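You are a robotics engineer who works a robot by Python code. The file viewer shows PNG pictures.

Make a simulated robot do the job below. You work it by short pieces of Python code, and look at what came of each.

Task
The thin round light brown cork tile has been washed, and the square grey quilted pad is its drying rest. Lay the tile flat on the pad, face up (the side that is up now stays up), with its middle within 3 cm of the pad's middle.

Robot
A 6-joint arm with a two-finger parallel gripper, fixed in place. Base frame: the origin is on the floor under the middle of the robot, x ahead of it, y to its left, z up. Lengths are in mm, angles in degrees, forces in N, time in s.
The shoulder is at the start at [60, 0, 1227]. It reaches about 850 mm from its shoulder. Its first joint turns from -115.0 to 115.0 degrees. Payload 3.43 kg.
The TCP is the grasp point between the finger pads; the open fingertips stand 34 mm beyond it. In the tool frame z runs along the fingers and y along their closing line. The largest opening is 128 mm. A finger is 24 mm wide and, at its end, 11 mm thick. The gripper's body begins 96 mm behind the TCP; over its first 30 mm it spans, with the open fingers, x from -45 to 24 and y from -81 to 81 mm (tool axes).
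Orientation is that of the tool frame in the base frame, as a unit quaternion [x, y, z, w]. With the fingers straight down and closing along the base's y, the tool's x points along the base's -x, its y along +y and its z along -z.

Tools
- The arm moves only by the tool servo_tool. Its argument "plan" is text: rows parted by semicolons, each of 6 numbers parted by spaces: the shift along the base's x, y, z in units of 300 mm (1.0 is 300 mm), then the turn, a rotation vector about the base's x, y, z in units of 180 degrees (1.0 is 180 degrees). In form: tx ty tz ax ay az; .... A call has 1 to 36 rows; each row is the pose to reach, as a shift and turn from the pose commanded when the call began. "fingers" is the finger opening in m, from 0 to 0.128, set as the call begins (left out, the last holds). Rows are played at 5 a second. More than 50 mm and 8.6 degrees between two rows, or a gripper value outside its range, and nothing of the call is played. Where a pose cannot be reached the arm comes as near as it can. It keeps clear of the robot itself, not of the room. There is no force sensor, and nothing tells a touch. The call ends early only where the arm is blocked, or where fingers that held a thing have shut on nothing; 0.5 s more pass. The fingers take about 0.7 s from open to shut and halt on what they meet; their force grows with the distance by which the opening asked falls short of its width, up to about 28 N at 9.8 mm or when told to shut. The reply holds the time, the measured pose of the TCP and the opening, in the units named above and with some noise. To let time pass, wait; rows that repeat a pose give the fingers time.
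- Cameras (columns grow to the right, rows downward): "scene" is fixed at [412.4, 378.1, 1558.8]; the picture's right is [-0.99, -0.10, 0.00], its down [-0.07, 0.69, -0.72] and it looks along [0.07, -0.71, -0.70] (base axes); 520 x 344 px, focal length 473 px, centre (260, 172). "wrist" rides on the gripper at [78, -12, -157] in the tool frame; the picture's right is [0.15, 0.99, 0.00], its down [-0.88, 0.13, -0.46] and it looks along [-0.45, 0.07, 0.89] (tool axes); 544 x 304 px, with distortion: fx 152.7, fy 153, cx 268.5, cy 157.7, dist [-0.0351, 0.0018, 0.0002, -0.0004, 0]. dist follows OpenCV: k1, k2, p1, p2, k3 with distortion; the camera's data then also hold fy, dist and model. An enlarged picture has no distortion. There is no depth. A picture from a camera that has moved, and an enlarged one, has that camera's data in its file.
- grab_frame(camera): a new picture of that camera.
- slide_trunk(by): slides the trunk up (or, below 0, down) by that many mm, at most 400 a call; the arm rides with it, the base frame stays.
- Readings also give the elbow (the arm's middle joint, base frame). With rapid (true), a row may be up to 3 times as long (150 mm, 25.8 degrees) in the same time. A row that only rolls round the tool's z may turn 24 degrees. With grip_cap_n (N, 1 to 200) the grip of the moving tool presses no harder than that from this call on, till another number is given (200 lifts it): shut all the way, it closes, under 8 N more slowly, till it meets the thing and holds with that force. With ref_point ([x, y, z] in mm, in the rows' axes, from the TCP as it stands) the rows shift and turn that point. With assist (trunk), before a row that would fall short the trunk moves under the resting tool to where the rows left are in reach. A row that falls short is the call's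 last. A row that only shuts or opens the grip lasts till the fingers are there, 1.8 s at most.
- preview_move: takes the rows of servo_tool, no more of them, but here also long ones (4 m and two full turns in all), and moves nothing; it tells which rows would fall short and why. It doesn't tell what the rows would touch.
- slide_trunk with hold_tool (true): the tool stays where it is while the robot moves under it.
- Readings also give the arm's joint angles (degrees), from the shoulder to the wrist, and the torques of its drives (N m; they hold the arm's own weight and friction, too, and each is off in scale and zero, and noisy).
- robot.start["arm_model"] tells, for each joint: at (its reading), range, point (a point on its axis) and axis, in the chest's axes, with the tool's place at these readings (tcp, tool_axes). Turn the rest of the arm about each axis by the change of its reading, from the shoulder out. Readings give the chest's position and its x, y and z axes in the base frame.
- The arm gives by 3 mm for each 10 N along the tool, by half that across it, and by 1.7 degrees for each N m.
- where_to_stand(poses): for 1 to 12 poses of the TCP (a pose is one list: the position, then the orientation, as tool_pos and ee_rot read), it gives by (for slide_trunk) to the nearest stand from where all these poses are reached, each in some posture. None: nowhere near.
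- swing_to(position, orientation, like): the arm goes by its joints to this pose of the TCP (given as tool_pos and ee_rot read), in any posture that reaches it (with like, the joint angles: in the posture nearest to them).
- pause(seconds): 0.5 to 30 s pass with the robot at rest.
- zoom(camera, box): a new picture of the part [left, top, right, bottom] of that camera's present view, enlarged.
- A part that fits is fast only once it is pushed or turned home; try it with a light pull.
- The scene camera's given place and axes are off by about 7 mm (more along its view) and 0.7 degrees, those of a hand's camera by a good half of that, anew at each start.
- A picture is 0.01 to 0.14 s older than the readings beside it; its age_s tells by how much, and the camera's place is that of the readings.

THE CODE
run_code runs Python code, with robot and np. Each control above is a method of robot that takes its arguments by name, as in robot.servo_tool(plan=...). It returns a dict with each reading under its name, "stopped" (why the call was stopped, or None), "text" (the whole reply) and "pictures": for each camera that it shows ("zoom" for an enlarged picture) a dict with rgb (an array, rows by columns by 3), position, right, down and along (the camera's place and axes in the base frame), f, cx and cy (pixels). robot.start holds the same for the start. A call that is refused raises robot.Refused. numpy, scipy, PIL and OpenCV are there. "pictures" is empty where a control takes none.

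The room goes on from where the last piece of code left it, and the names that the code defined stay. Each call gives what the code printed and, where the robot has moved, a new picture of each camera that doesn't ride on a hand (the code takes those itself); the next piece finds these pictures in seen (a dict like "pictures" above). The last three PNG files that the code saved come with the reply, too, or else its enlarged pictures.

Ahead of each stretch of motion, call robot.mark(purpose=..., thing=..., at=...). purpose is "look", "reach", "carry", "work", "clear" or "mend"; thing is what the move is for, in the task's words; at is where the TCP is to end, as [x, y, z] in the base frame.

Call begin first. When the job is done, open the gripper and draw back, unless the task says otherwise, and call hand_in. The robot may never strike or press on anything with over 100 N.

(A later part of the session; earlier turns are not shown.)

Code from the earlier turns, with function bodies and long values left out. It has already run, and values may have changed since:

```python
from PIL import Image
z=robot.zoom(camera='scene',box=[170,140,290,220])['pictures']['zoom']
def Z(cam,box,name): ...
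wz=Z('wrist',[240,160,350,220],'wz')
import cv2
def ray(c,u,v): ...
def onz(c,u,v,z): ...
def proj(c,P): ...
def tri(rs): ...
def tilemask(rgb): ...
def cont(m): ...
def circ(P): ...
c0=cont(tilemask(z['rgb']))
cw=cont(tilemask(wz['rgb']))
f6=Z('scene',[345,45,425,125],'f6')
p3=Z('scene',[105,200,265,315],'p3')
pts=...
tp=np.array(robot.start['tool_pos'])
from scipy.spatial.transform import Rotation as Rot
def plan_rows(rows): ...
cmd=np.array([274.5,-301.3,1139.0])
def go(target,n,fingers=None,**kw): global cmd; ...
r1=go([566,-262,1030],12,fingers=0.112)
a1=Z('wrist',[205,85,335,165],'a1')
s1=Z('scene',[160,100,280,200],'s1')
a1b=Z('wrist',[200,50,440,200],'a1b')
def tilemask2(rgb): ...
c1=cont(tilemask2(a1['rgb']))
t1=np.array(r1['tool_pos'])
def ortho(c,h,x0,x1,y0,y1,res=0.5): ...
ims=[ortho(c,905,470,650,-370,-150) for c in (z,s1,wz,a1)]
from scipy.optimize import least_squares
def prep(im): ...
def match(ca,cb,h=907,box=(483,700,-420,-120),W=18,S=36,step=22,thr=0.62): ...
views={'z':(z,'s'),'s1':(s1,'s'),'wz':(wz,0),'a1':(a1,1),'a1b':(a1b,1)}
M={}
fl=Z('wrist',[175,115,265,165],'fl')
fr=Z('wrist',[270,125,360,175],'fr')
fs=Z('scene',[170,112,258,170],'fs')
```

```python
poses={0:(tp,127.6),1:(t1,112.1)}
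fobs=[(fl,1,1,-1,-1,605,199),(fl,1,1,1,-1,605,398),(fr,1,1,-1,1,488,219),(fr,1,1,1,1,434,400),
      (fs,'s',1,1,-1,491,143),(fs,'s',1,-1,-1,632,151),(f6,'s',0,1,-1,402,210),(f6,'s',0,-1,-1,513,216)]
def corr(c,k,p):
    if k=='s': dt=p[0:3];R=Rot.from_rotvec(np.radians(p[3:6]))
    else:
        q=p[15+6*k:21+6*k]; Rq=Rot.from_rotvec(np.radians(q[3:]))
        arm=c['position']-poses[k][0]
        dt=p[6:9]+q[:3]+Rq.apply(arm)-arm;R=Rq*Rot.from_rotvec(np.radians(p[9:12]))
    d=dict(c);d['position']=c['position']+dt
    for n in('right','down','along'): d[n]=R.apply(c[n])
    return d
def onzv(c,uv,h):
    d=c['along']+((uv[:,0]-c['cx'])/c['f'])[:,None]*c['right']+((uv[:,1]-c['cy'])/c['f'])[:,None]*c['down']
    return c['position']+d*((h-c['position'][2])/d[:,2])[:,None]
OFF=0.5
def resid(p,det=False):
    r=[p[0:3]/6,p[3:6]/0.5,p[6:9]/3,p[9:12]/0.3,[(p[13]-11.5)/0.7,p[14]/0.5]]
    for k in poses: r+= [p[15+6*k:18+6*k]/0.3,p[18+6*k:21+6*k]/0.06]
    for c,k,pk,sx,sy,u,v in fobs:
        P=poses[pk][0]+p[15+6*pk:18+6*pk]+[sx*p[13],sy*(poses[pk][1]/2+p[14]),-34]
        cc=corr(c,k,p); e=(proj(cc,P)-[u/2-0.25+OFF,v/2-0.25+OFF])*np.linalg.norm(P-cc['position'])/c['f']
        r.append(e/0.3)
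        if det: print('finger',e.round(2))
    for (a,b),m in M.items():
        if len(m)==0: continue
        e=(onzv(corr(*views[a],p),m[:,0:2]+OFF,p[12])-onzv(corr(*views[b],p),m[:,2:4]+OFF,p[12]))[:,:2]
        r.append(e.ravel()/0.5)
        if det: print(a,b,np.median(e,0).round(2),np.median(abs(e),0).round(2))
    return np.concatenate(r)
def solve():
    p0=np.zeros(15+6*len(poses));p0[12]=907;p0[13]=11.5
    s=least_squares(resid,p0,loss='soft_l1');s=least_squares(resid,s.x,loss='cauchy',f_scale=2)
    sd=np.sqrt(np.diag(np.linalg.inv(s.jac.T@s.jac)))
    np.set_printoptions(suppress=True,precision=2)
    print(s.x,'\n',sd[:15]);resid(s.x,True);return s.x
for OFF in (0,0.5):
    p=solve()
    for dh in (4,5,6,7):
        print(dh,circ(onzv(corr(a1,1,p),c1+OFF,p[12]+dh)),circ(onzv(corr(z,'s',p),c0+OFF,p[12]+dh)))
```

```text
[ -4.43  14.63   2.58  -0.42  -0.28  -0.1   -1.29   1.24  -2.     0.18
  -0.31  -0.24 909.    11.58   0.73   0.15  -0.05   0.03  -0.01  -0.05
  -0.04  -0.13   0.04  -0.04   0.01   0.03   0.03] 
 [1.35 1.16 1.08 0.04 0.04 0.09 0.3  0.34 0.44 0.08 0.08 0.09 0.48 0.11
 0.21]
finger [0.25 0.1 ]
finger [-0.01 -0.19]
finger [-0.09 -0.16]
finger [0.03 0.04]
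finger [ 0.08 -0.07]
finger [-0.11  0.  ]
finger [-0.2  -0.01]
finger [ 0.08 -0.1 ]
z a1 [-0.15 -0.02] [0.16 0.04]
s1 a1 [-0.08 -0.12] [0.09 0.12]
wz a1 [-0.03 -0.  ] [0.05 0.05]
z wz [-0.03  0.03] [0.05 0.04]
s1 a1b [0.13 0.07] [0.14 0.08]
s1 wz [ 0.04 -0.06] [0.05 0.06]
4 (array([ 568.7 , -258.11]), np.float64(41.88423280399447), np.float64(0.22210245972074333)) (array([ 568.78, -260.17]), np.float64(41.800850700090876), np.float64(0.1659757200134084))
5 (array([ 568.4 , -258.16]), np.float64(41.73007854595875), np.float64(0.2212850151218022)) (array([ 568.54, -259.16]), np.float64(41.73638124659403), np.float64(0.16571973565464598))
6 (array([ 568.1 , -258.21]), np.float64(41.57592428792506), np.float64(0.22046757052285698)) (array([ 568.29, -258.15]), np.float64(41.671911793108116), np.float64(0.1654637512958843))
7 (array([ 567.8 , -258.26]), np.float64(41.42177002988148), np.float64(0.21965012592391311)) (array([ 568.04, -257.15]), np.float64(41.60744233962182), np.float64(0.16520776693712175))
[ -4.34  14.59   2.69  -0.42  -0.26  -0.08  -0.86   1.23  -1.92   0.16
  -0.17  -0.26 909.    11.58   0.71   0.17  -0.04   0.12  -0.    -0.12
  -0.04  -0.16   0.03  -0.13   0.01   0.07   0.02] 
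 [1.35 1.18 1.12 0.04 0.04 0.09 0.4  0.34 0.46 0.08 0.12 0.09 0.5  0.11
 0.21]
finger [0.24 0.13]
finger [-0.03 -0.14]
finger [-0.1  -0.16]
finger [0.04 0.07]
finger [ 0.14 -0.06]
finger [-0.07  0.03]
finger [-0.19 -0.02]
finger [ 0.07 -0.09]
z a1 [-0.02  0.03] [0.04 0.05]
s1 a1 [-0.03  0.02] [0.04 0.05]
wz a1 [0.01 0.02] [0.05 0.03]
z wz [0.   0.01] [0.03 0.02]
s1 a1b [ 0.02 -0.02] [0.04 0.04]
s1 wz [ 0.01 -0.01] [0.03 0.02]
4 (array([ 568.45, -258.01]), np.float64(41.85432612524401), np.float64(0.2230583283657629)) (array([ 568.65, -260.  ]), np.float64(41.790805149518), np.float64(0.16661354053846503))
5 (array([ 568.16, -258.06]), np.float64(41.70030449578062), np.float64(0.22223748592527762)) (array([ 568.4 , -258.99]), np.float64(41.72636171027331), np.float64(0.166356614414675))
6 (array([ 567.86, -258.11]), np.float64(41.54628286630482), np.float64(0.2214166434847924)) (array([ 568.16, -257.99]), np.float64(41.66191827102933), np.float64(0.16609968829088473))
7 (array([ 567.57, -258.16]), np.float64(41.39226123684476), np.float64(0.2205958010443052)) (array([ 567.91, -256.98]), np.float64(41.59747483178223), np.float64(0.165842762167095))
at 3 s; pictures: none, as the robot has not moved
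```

```python
pz=Z('wrist',[305,90,435,195],'pz')
def sh(c): 
    d=dict(c);d['cx']=c['cx']-0.5;d['cy']=c['cy']-0.5;return d
cp3=sh(corr(p3,'s',p));cpz=sh(corr(pz,1,p))
def prep2(im):
    g=np.log(cv2.cvtColor(im,cv2.COLOR_RGB2GRAY).astype(np.float32)+8)
    return cv2.GaussianBlur(g,(0,0),2)-cv2.GaussianBlur(g,(0,0),8)
for h in np.arange(912,925,1.):
    A=prep2(ortho(cp3,h,520,630,-130,-20))[20:-20,20:-20];B=prep2(ortho(cpz,h,520,630,-130,-20))[20:-20,20:-20]
    print(h,np.corrcoef(A.ravel(),B.ravel())[0,1])
Image.fromarray(np.hstack([ortho(c,917,470,710,-190,50) for c in (cp3,cpz)])).save('o.png')
print({k:onz(cp3,u/2,v/2,914)[:2].round(1) for k,(u,v) in pts.items()})
```

```text
pz {'position': array([ 489. , -273. , 1186.7]), 'right': array([-0.15,  0.99, -0.  ]), 'down': array([0.88, 0.13, 0.46]), 'along': array([ 0.45,  0.07, -0.89]), 'f': 425.5, 'cx': -23.7, 'cy': 198.4, 'age_s': 0.044} (307, 544, 3)
912.0 -0.05735539585939304
913.0 -0.09289694064161338
914.0 -0.11651161746188472
915.0 -0.13575261492904378
916.0 -0.14093863154099598
917.0 -0.10014101841802639
918.0 0.039481850582686766
919.0 0.2766628232599594
920.0 0.48437728107945005
921.0 0.5006041188134726
922.0 0.31529150461397587
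923.0 0.08090441122928864
924.0 -0.06834054890222335
{'far1': array([ 642.6, -165.6]), 'far2': array([ 530.9, -164.8]), 'r1': array([ 493.3, -128.7]), 'r2': array([492.6, -13.4]), 'n1': array([529.9,  23.5]), 'n2': array([642.5,  24. ]), 'l1': array([680.1,  -3.9]), 'l2': array([ 680.2, -125.5])}
at 3 s; pictures: pz.png, o.png
```

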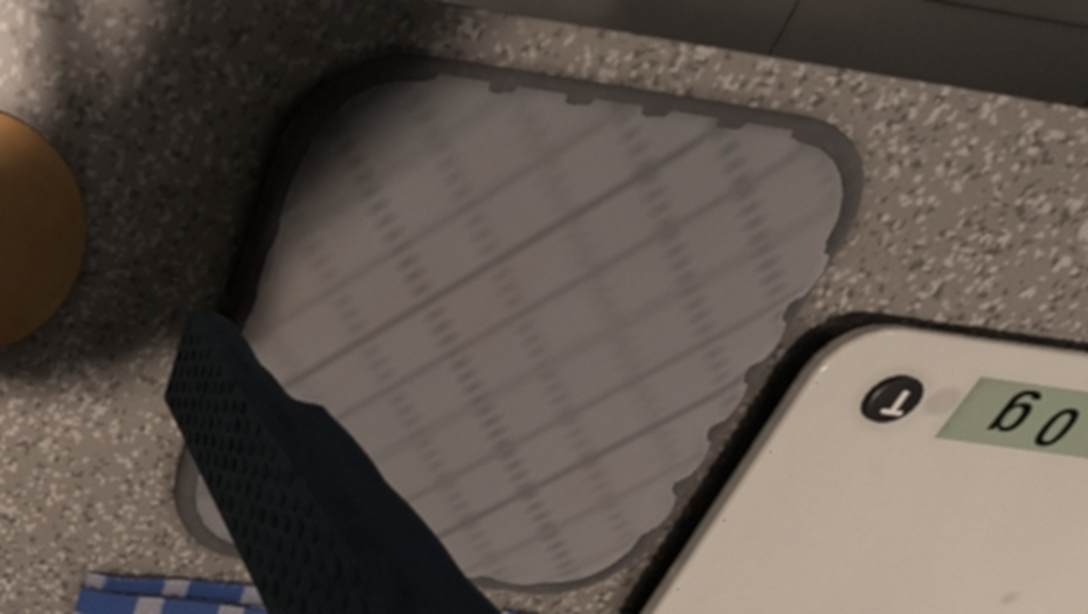

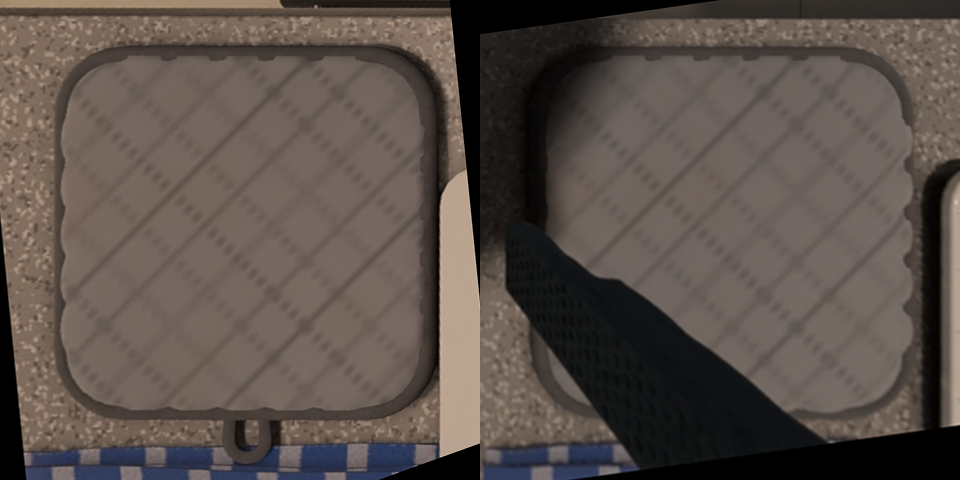

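```python
robot.mark(purpose='reach',thing='cork tile',at=[568,-258,944.4])
r2=go([568.2,-258.2,944.7],7)
a2=Z('wrist',[195,105,345,190],'a2')
s2=Z('scene',[165,135,265,205],'s2')
```

```text
clock: 4.7
tool_pos: [567.3, -257.1, 944.9]
ee_rot: [0.0, 1.0, 0.0, 0.0]
gripper_width: 112.1
joint angles: [26.9, 67.1, 0.0, 51.6, 0.0, 61.3, -26.9]
joint torques: [1.33, -20.07, 0.03, -5.32, -0.06, -0.3, -0.05]
elbow: [316.9, -129.3, 1310.6]
joints allow a turn about the tool's z of: [200.0, -140.0]
trunk travel left (down, up): [-907.0, 83.0]
chest position: [0.2, -0.7, 1226.8]
chest axes: [[1.0, 0.0, 0.0], [0.0, 1.0, 0.0], [0.0, 0.0, 1.0]]
a2 {'position': array([ 490.2, -270.1, 1099.9]), 'right': array([-0.15,  0.99,  0.  ]), 'down': array([0.88, 0.13, 0.46]), 'along': array([ 0.45,  0.07, -0.89]), 'f': 545.8, 'cx': 266.2, 'cy': 190.5, 'age_s': 0.016} (307, 544, 3)
s2 {'position': array([ 412.4,  378.1, 1558.8]), 'right': array([-0.99, -0.1 ,  0.  ]), 'down': array([-0.07,  0.69, -0.72]), 'along': array([ 0.07, -0.71, -0.7 ]), 'f': 2322.3, 'cx': 481.1, 'cy': 181.8, 'age_s': 0.054} (344, 520, 3)
at 5 s; pictures: scene, a2.png, s2.png
```

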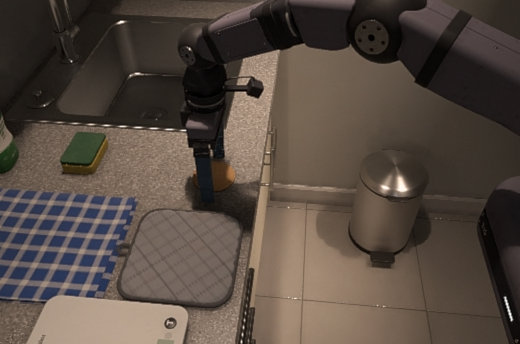

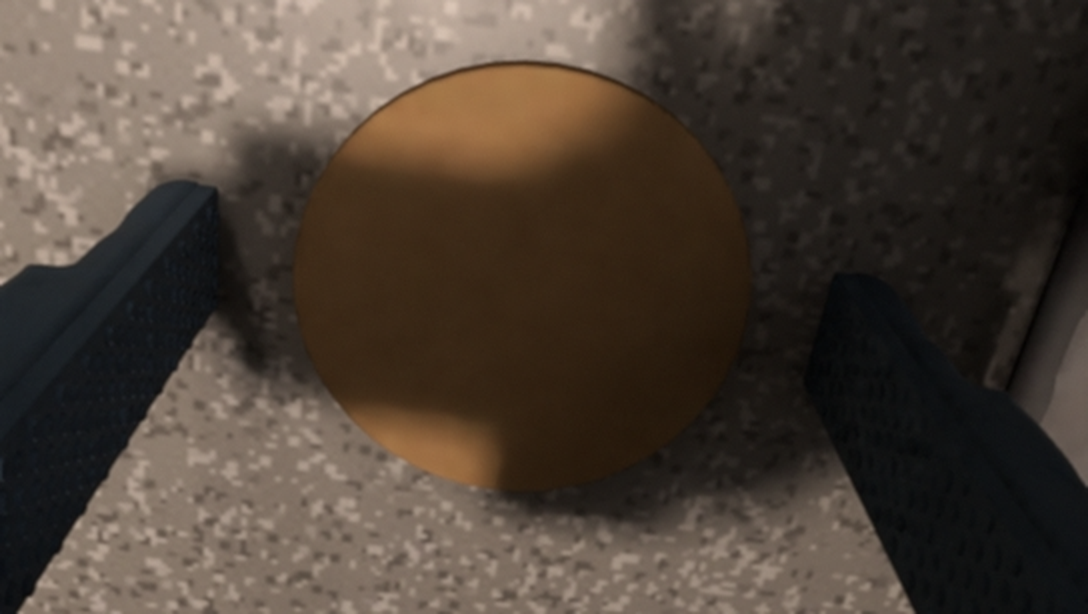

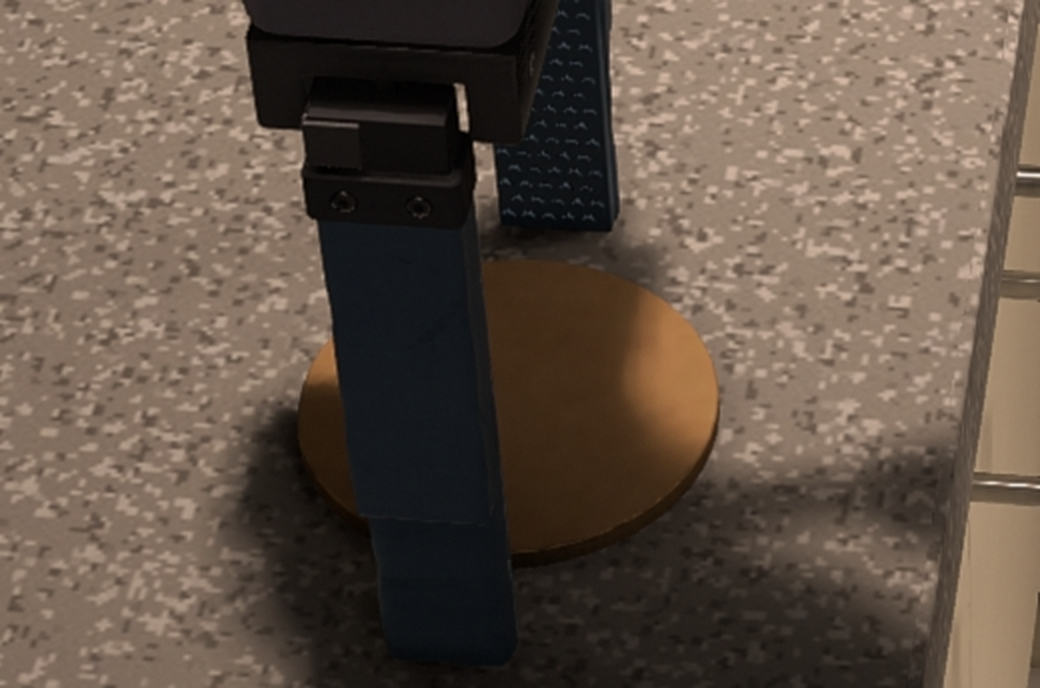

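```python
t2=np.array(r2['tool_pos']);poses[2]=(t2,112.1)
views.update({'a2':(a2,2),'s2':(s2,'s')})
for a,b in [('z','a2'),('a1','a2')]:
    m=match(views[a][0],views[b][0],h=909);M[a,b]=m;print(a,b,len(m))
fobs+=[(a2,2,2,-1,-1,217,187),(a2,2,2,1,-1,217,307),(a2,2,2,-1,1,836,274),(a2,2,2,1,1,804,383),(s2,'s',2,1,-1,500,225),(s2,'s',2,-1,-1,611,232)]
p=solve()
print('tip over counter',t2[2]+p[15+12+2]-34-p[12])
c2=cont(tilemask2(a2['rgb']));print(circ(onzv(corr(a2,2,p),c2+OFF,p[12]+6)),t2+p[27:30])
```

```text
z a2 40
a1 a2 44
[ -4.33  14.85   1.18  -0.49  -0.25  -0.09  -0.64   2.3   -1.11   0.14
  -0.18  -0.27 909.59  11.57   0.34   0.03  -0.11   0.01  -0.01  -0.02
  -0.04  -0.53  -0.18  -0.54  -0.01   0.26   0.04   0.39   0.33   0.8
   0.03  -0.04  -0.01] 
 [1.43 1.43 1.13 0.04 0.04 0.09 0.31 0.34 0.56 0.08 0.08 0.09 0.67 0.12
 0.24]
finger [-0.15 -0.39]
finger [-0.44 -0.71]
finger [-1.63 -0.81]
finger [-1.44 -0.6 ]
finger [0.14 0.19]
finger [-0.05  0.28]
finger [-0.16 -0.03]
finger [ 0.11 -0.1 ]
finger [0.69 0.78]
finger [0.41 0.52]
finger [0.23 0.13]
finger [0.22 0.34]
finger [ 0.01 -0.27]
finger [-0.24 -0.21]
z a1 [-0.04  0.02] [0.05 0.05]
s1 a1 [-0.03  0.02] [0.05 0.05]
wz a1 [ 0.01 -0.02] [0.05 0.05]
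z wz [0. 0.] [0.04 0.02]
s1 a1b [ 0.03 -0.01] [0.04 0.03]
s1 wz [ 0.01 -0.02] [0.03 0.02]
z a2 [0.   0.02] [0.05 0.04]
a1 a2 [ 0.03 -0.02] [0.05 0.04]
tip over counter 2.113315338335269
(array([ 567.07, -257.42]), np.float64(41.591122990841235), np.float64(0.22068960920453018)) [ 567.69 -256.77  945.7 ]
at 5 s; pictures: none, as the robot has not moved
```

```python
rr=[robot.grab_frame(camera='wrist') for i in range(4)]
for r in rr: print(r.get('tool_pos'),r['pictures']['wrist']['position'],r.get('clock'))
offs=np.array([-77.3,-11.6,156.6])
poses={0:(wz['position']-offs,127.6),1:(a1['position']-offs,112.1),2:(a2['position']-offs,112.1)}
import inspect
_res=resid
def resid(p,det=False):
    r=_res(p,det)
    for k in range(3): r[14+6*k:17+6*k]*=0.3/0.7
    return r
p=solve()
print('tip over counter',poses[2][0][2]+p[15+12+2]-34-p[12])
print(circ(onzv(corr(a2,2,p),c2+OFF,p[12]+6)),poses[2][0]+p[27:30])
```

```text
None [ 490.2 -270.1 1099.9] None
None [ 490.2 -270.1 1099.9] None
None [ 490.2 -270.1 1099.9] None
None [ 490.2 -270.1 1099.9] None
[ -4.76  12.89   0.42  -0.45  -0.25  -0.03   0.11   1.34  -1.62   0.15
  -0.06  -0.21 908.99  11.59   0.67   0.62  -0.37   0.06  -0.    -0.02
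  -0.03  -1.05  -0.16  -0.95   0.03   0.02   0.03   0.22   0.47   0.75
  -0.02  -0.    -0.01] 
 [1.41 2.16 1.78 0.04 0.04 0.09 0.33 0.35 0.66 0.08 0.07 0.1  0.75 0.1
 0.23]
finger [0.36 0.16]
finger [ 0.06 -0.04]
finger [ 0.1  -0.02]
finger [0.2  0.27]
finger [-0.08 -0.02]
finger [-0.19  0.09]
finger [-0.21  0.02]
finger [ 0.17 -0.03]
finger [0.05 0.14]
finger [-0.27 -0.14]
finger [-0.18 -0.34]
finger [-0.18 -0.14]
finger [ 0.26 -0.13]
finger [ 0.03 -0.05]
z a1 [-0.02  0.03] [0.04 0.04]
s1 a1 [-0.02  0.01] [0.04 0.05]
wz a1 [-0.    0.02] [0.04 0.03]
z wz [-0.    0.01] [0.02 0.02]
s1 a1b [ 0.02 -0.02] [0.04 0.04]
s1 wz [-0. -0.] [0.03 0.02]
z a2 [-0.02  0.02] [0.05 0.04]
a1 a2 [-0.01 -0.01] [0.02 0.02]
tip over counter 1.0534142956781807
(array([ 567.16, -258.16]), np.float64(41.5380045610725), np.float64(0.21215018273191166)) [ 567.72 -258.03  944.05]
at 5 s; pictures: none, as the robot has not moved
```

```python
r3=robot.servo_tool(plan='0 0 0 0 0 0',fingers=0.0,grip_cap_n=10)
print(r3['text'])
a3=Z('wrist',[195,105,345,190],'a3')
s3=Z('scene',[165,135,265,205],'s3')
```

```text
clock: 7.1
tool_pos: [567.6, -258.0, 944.6]
ee_rot: [0.0, 1.0, 0.0, 0.0]
gripper_width: 82.8
joint angles: [26.9, 67.0, 0.0, 51.7, 0.0, 61.3, -26.9]
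joint torques: [0.88, -19.18, -0.03, -5.54, -0.12, -0.13, 0.0]
elbow: [317.7, -131.2, 1311.1]
joints allow a turn about the tool's z of: [200.0, -140.0]
trunk travel left (down, up): [-907.0, 83.0]
chest position: [0.2, -0.7, 1226.8]
chest axes: [[1.0, 0.0, 0.0], [0.0, 1.0, 0.0], [0.0, 0.0, 1.0]]
a3 {'position': array([ 489.4, -269.4, 1101.6]), 'right': array([-0.15,  0.99,  0.  ]), 'down': array([0.88, 0.13, 0.46]), 'along': array([ 0.45,  0.07, -0.89]), 'f': 545.8, 'cx': 266.2, 'cy': 190.5, 'age_s': 0.028} (307, 544, 3)
s3 {'position': array([ 412.4,  378.1, 1558.8]), 'right': array([-0.99, -0.1 ,  0.  ]), 'down': array([-0.07,  0.69, -0.72]), 'along': array([ 0.07, -0.71, -0.7 ]), 'f': 2322.3, 'cx': 481.1, 'cy': 181.8, 'age_s': 0.098} (344, 520, 3)
at 7 s; pictures: scene, a3.png, s3.png
```

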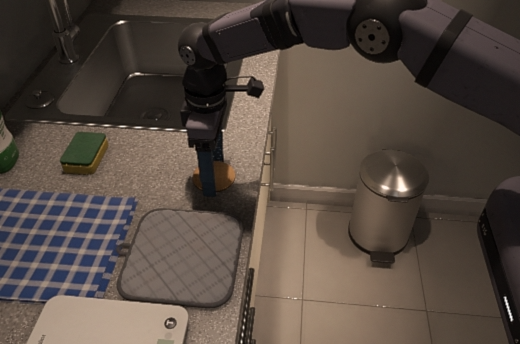

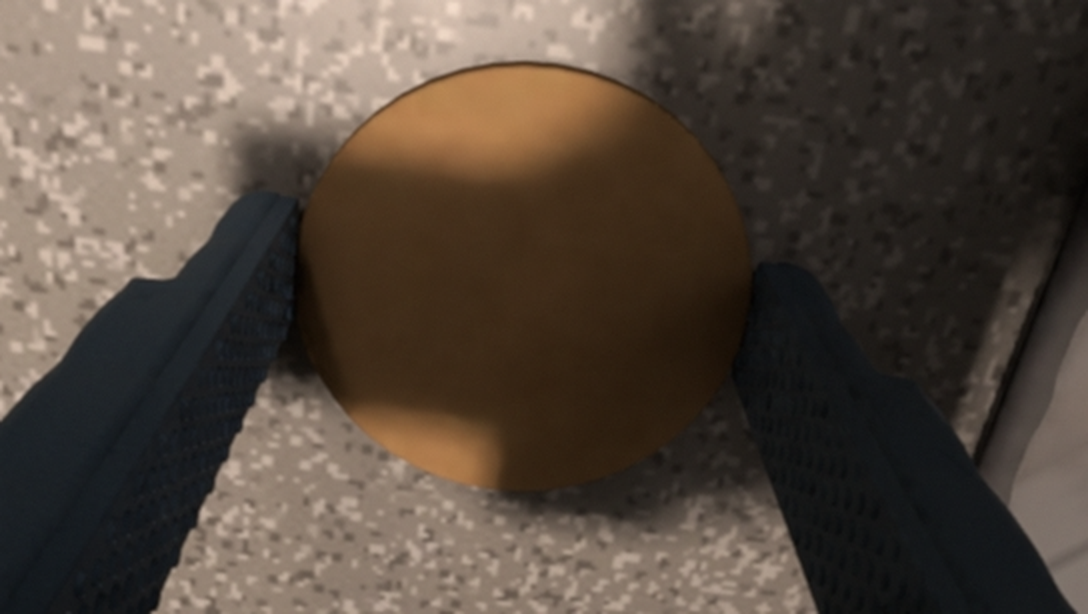

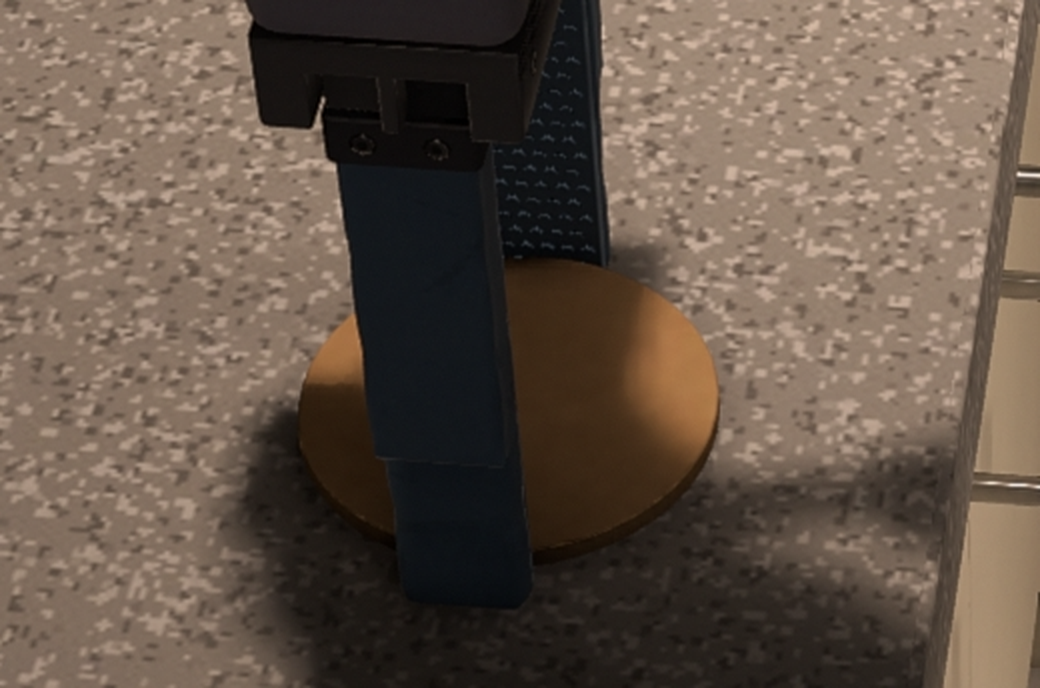

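```python
robot.mark(purpose='carry',thing='cork tile',at=[586,-70.5,957])
def bez(ctrl,n,**kw):
    global cmd
    ctrl=[cmd]+[np.array(c,float) for c in ctrl]
    def B(t):
        P=list(ctrl)
        while len(P)>1: P=[(1-t)*a+t*b for a,b in zip(P[:-1],P[1:])]
        return P[0]
    ts=np.linspace(0,1,400);Q=np.array([B(t) for t in ts]);L=np.r_[0,np.cumsum(np.linalg.norm(np.diff(Q,axis=0),axis=1))]
    s=(1-np.cos(np.pi*np.arange(1,n+1)/n))/2*L[-1]
    W=np.array([B(t) for t in np.interp(s,L,ts)]);print(W)
    r=robot.servo_tool(plan=plan_rows([list(w-cmd)+[0,0,0] for w in W]),**kw);cmd=ctrl[-1];print(r['text']);return r
r4=bez([[568.2,-258.2,1020],[570,-240,1015],[586.3,-70.5,1020],[586.3,-70.5,972]],15)
a4=Z('wrist',[195,105,345,190],'a4')
s4=Z('scene',[105,195,265,315],'s4')
```

```text
[[ 568.2  -258.19  947.39]
 [ 568.22 -258.02  955.34]
 [ 568.32 -256.96  968.15]
 [ 568.77 -252.33  984.65]
 [ 570.11 -238.48  999.73]
 [ 572.23 -216.58 1007.64]
 [ 574.63 -191.72 1010.47]
 [ 577.1  -166.12 1010.31]
 [ 579.5  -141.18 1008.06]
 [ 581.72 -118.15 1004.01]
 [ 583.63  -98.25  998.25]
 [ 585.11  -82.87  990.76]
 [ 586.    -73.61  982.01]
 [ 586.28  -70.7   974.68]
 [ 586.3   -70.5   972.  ]]
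clock: 10.4
tool_pos: [586.8, -70.1, 971.6]
ee_rot: [0.0, 1.0, 0.0, 0.0]
gripper_width: 82.8
joint angles: [7.6, 55.0, 0.0, 70.1, 0.0, 55.0, -7.5]
joint torques: [1.58, -18.23, -0.28, -4.81, -0.03, -0.27, -0.04]
elbow: [324.4, -35.8, 1371.0]
joints allow a turn about the tool's z of: [180.0, -160.0]
trunk travel left (down, up): [-907.0, 83.0]
chest position: [0.3, -0.7, 1226.8]
chest axes: [[1.0, 0.0, -0.0001], [0.0, 1.0, 0.0], [0.0001, 0.0, 1.0]]
a4 {'position': array([ 510.4,  -80.7, 1127.8]), 'right': array([-0.15,  0.99, -0.  ]), 'down': array([0.88, 0.13, 0.45]), 'along': array([ 0.45,  0.07, -0.89]), 'f': 545.8, 'cx': 266.2, 'cy': 190.5, 'age_s': 0.02} (307, 544, 3)
s4 {'position': array([ 412.4,  378.1, 1558.8]), 'right': array([-0.99, -0.1 ,  0.  ]), 'down': array([-0.07,  0.69, -0.72]), 'along': array([ 0.07, -0.71, -0.7 ]), 'f': 1354.7, 'cx': 475.0, 'cy': -65.9, 'age_s': 0.057} (344, 520, 3)
at 10 s; pictures: scene, a4.png, s4.png
```

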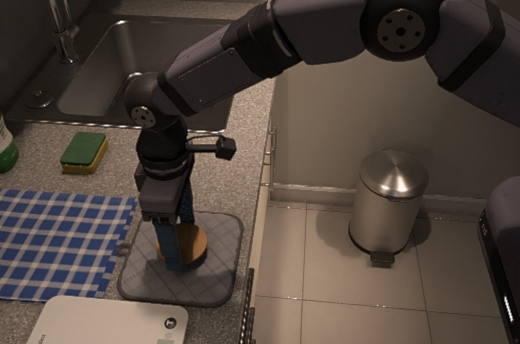

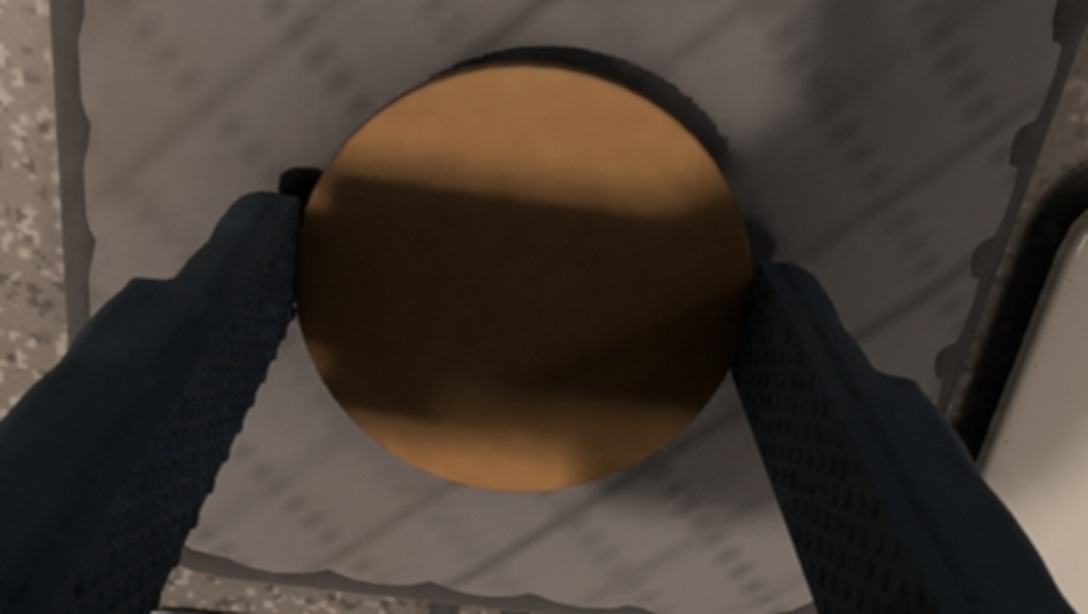

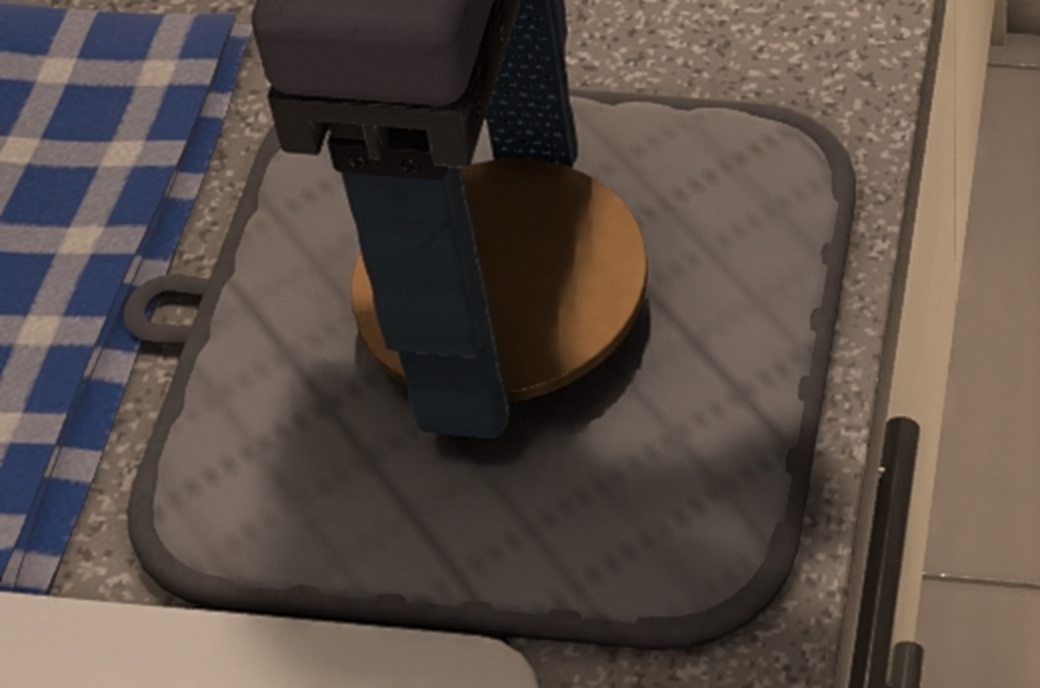

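```python
r5=go([586.3,-70.5,956.3],4)
a5=Z('wrist',[195,105,345,190],'a5')
s5=Z('scene',[135,215,235,285],'s5')
```

```text
clock: 11.5
tool_pos: [585.4, -70.4, 957.0]
ee_rot: [0.0, 1.0, 0.0, 0.0]
gripper_width: 82.8
joint angles: [7.6, 56.7, 0.0, 70.0, 0.0, 53.4, -7.6]
joint torques: [0.97, -18.18, -0.04, -4.89, -0.11, -0.26, 0.03]
elbow: [324.2, -33.8, 1362.9]
joints allow a turn about the tool's z of: [180.0, -160.0]
trunk travel left (down, up): [-907.0, 83.0]
chest position: [0.2, -0.7, 1226.8]
chest axes: [[1.0, 0.0, 0.0], [0.0, 1.0, 0.0], [0.0, 0.0, 1.0]]
a5 {'position': array([ 508.8,  -81.7, 1114.5]), 'right': array([-0.15,  0.99,  0.  ]), 'down': array([0.88, 0.13, 0.46]), 'along': array([ 0.45,  0.07, -0.89]), 'f': 545.8, 'cx': 266.2, 'cy': 190.5, 'age_s': 0.018} (307, 544, 3)
s5 {'position': array([ 412.4,  378.1, 1558.8]), 'right': array([-0.99, -0.1 ,  0.  ]), 'down': array([-0.07,  0.69, -0.72]), 'along': array([ 0.07, -0.71, -0.7 ]), 'f': 2322.3, 'cx': 628.6, 'cy': -211.3, 'age_s': 0.088} (344, 520, 3)
at 12 s; pictures: scene, a5.png, s5.png
```

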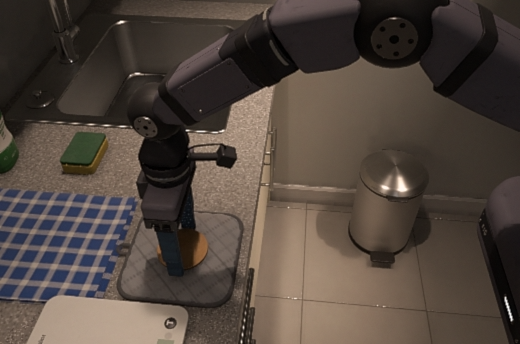

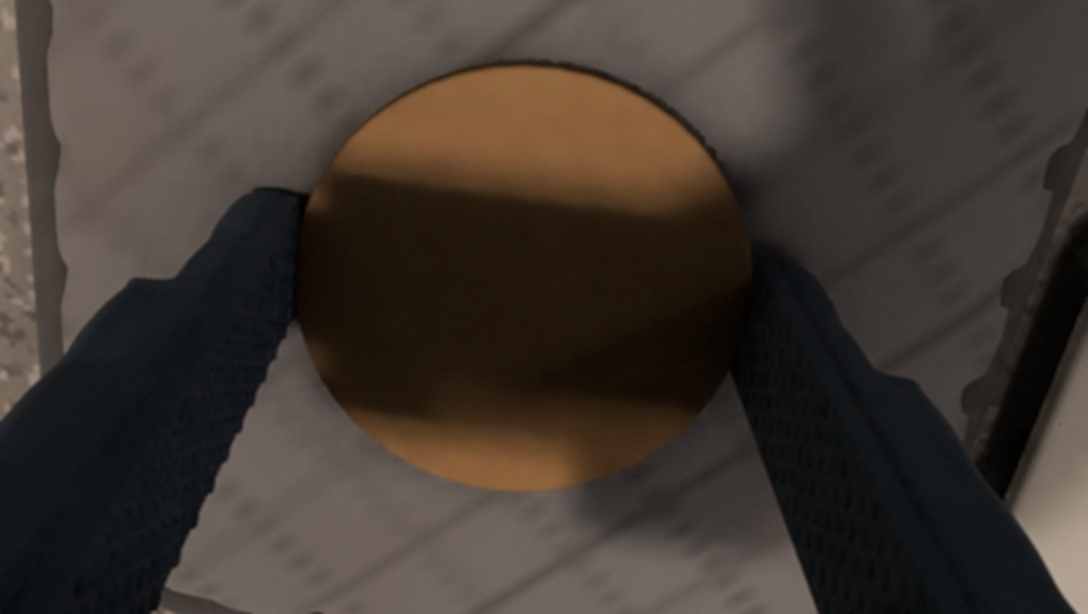

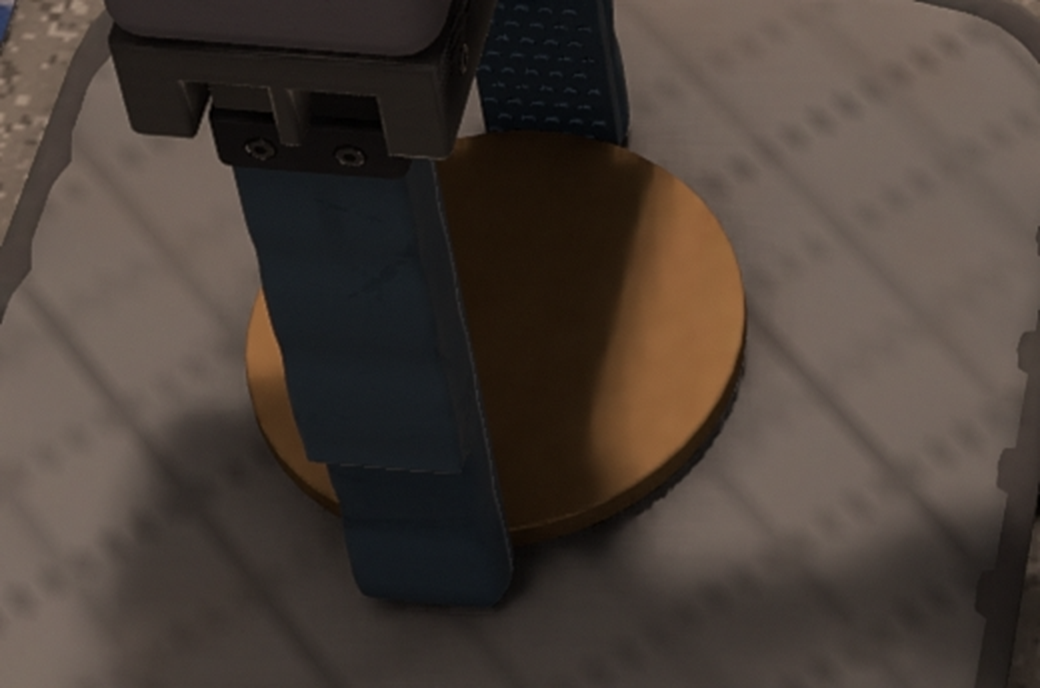

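```python
robot.mark(purpose='clear',thing='cork tile',at=[520,-110,1100])
r6=robot.servo_tool(plan='0 0 0 0 0 0',fingers=0.112);print(r6['text'])
r7=bez([[586.3,-70.5,1040],[580,-75,1070],[520,-110,1100]],8)
s7=Z('scene',[105,195,265,315],'s7')
s7b=Z('scene',[148,228,214,274],'s7b')
c7=cont(tilemask2(s7b['rgb']))
for h in (924,926.5): print(circ(onzv(corr(s7b,'s',p),c7+OFF,h)))
Image.fromarray(np.hstack([ortho(sh(corr(c,'s',p)),921,470,710,-190,50) for c in (p3,s7)])).save('o.png')
```

```text
clock: 12.1
tool_pos: [585.5, -70.5, 957.0]
ee_rot: [0.0, 1.0, 0.0, 0.0]
gripper_width: 112.3
joint angles: [7.6, 56.7, 0.0, 70.0, 0.0, 53.4, -7.6]
joint torques: [1.05, -17.79, 0.04, -5.09, -0.07, -0.18, -0.02]
elbow: [324.2, -33.8, 1362.9]
joints allow a turn about the tool's z of: [180.0, -160.0]
trunk travel left (down, up): [-907.0, 83.0]
chest position: [0.2, -0.7, 1226.8]
chest axes: [[1.0, 0.0, 0.0], [0.0, 1.0, 0.0], [0.0, 0.0, 1.0]]
[[ 586.28  -70.51  963.08]
 [ 586.    -70.7   982.4 ]
 [ 584.23  -71.84 1011.23]
 [ 577.24  -76.16 1044.21]
 [ 560.5   -86.2  1071.86]
 [ 540.23  -98.16 1088.54]
 [ 525.35 -106.87 1097.25]
 [ 520.   -110.   1100.  ]]
clock: 14.2
tool_pos: [519.5, -109.7, 1101.5]
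ee_rot: [0.0, 1.0, 0.0, 0.001]
gripper_width: 112.3
joint angles: [13.5, 32.2, 0.0, 85.2, 0.0, 62.6, -13.5]
joint torques: [0.74, -14.62, -0.09, -5.59, -0.17, -0.08, 0.07]
elbow: [245.1, -45.0, 1458.9]
joints allow a turn about the tool's z of: [180.0, -160.0]
trunk travel left (down, up): [-907.0, 83.0]
chest position: [0.2, -0.7, 1226.8]
chest axes: [[1.0, 0.0, 0.0], [0.0, 1.0, 0.0], [0.0, 0.0, 1.0]]
s7 {'position': array([ 412.4,  378.1, 1558.8]), 'right': array([-0.99, -0.1 ,  0.  ]), 'down': array([-0.07,  0.69, -0.72]), 'along': array([ 0.07, -0.71, -0.7 ]), 'f': 1354.7, 'cx': 475.0, 'cy': -65.9, 'age_s': 0.066} (344, 520, 3)
s7b {'position': array([ 412.4,  378.1, 1558.8]), 'right': array([-0.99, -0.1 ,  0.  ]), 'down': array([-0.07,  0.69, -0.72]), 'along': array([ 0.07, -0.71, -0.7 ]), 'f': 3534.0, 'cx': 850.8, 'cy': -418.8, 'age_s': 0.066} (344, 520, 3)
(array([586.32, -70.47]), np.float64(42.74157527985893), np.float64(0.5760491938666332))
(array([585.62, -68.65]), np.float64(42.57335972909363), np.float64(0.5737820703041483))
at 14 s; pictures: scene, s7.png, s7b.png, o.png
```

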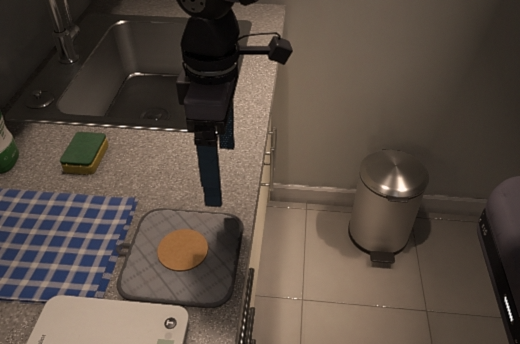

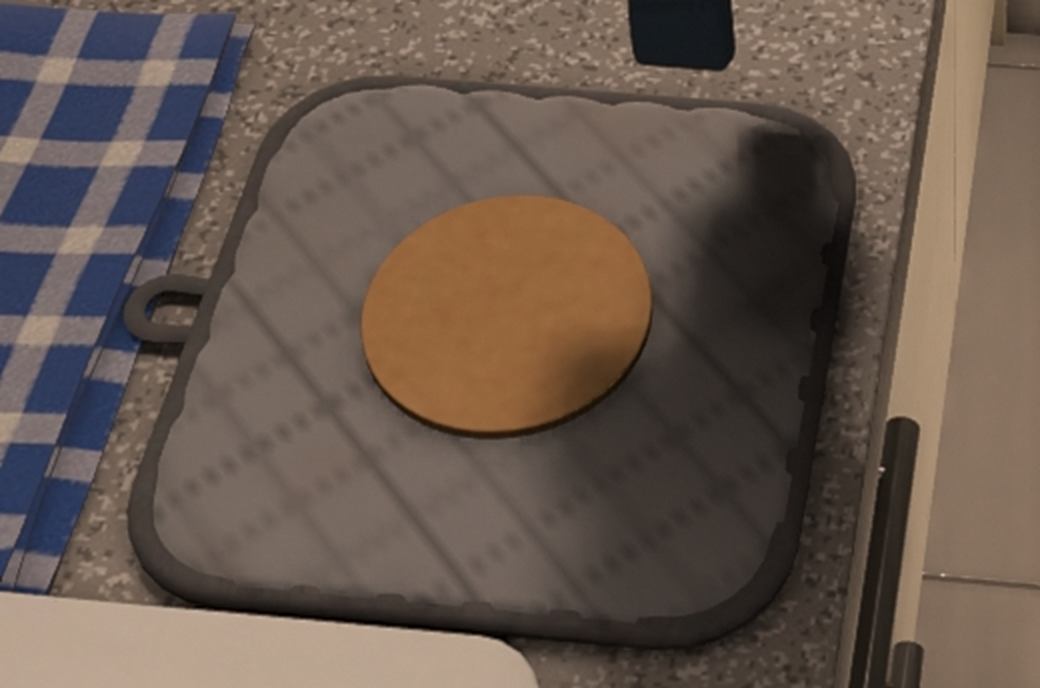

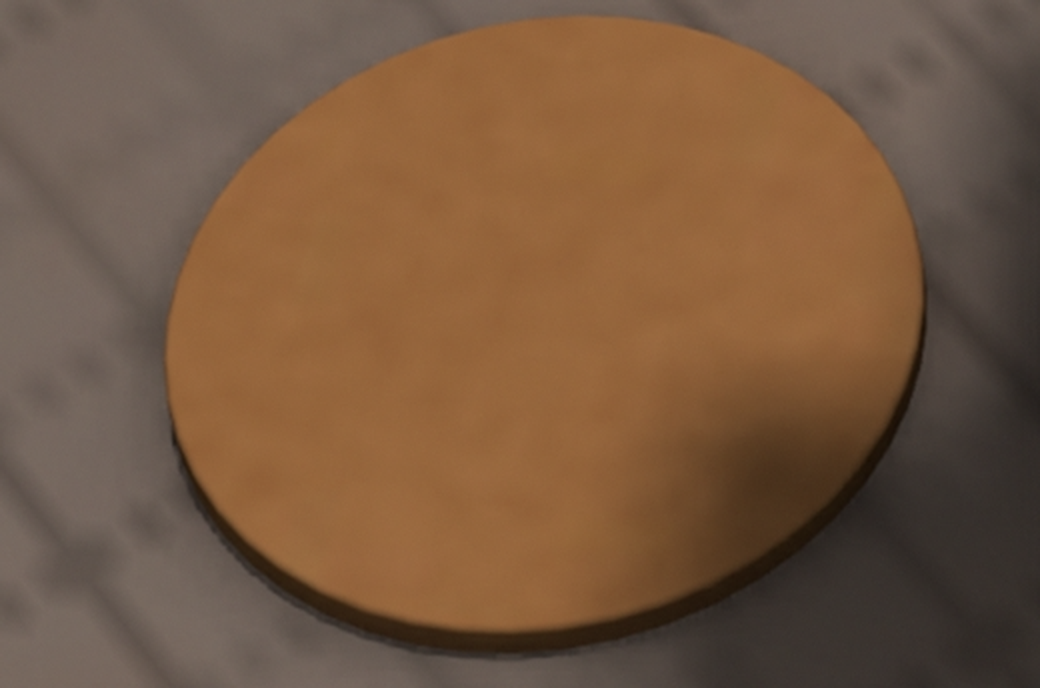

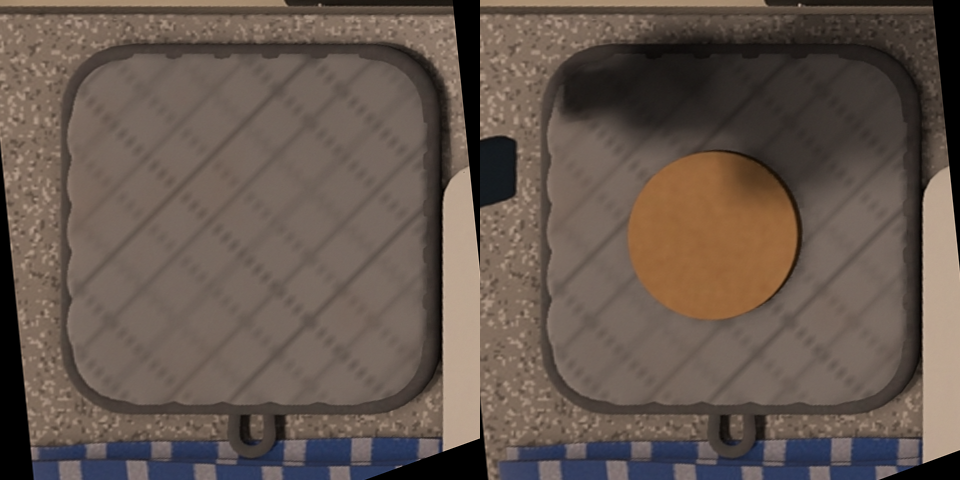

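Request:
hand_in()

```text
Handed in.
```

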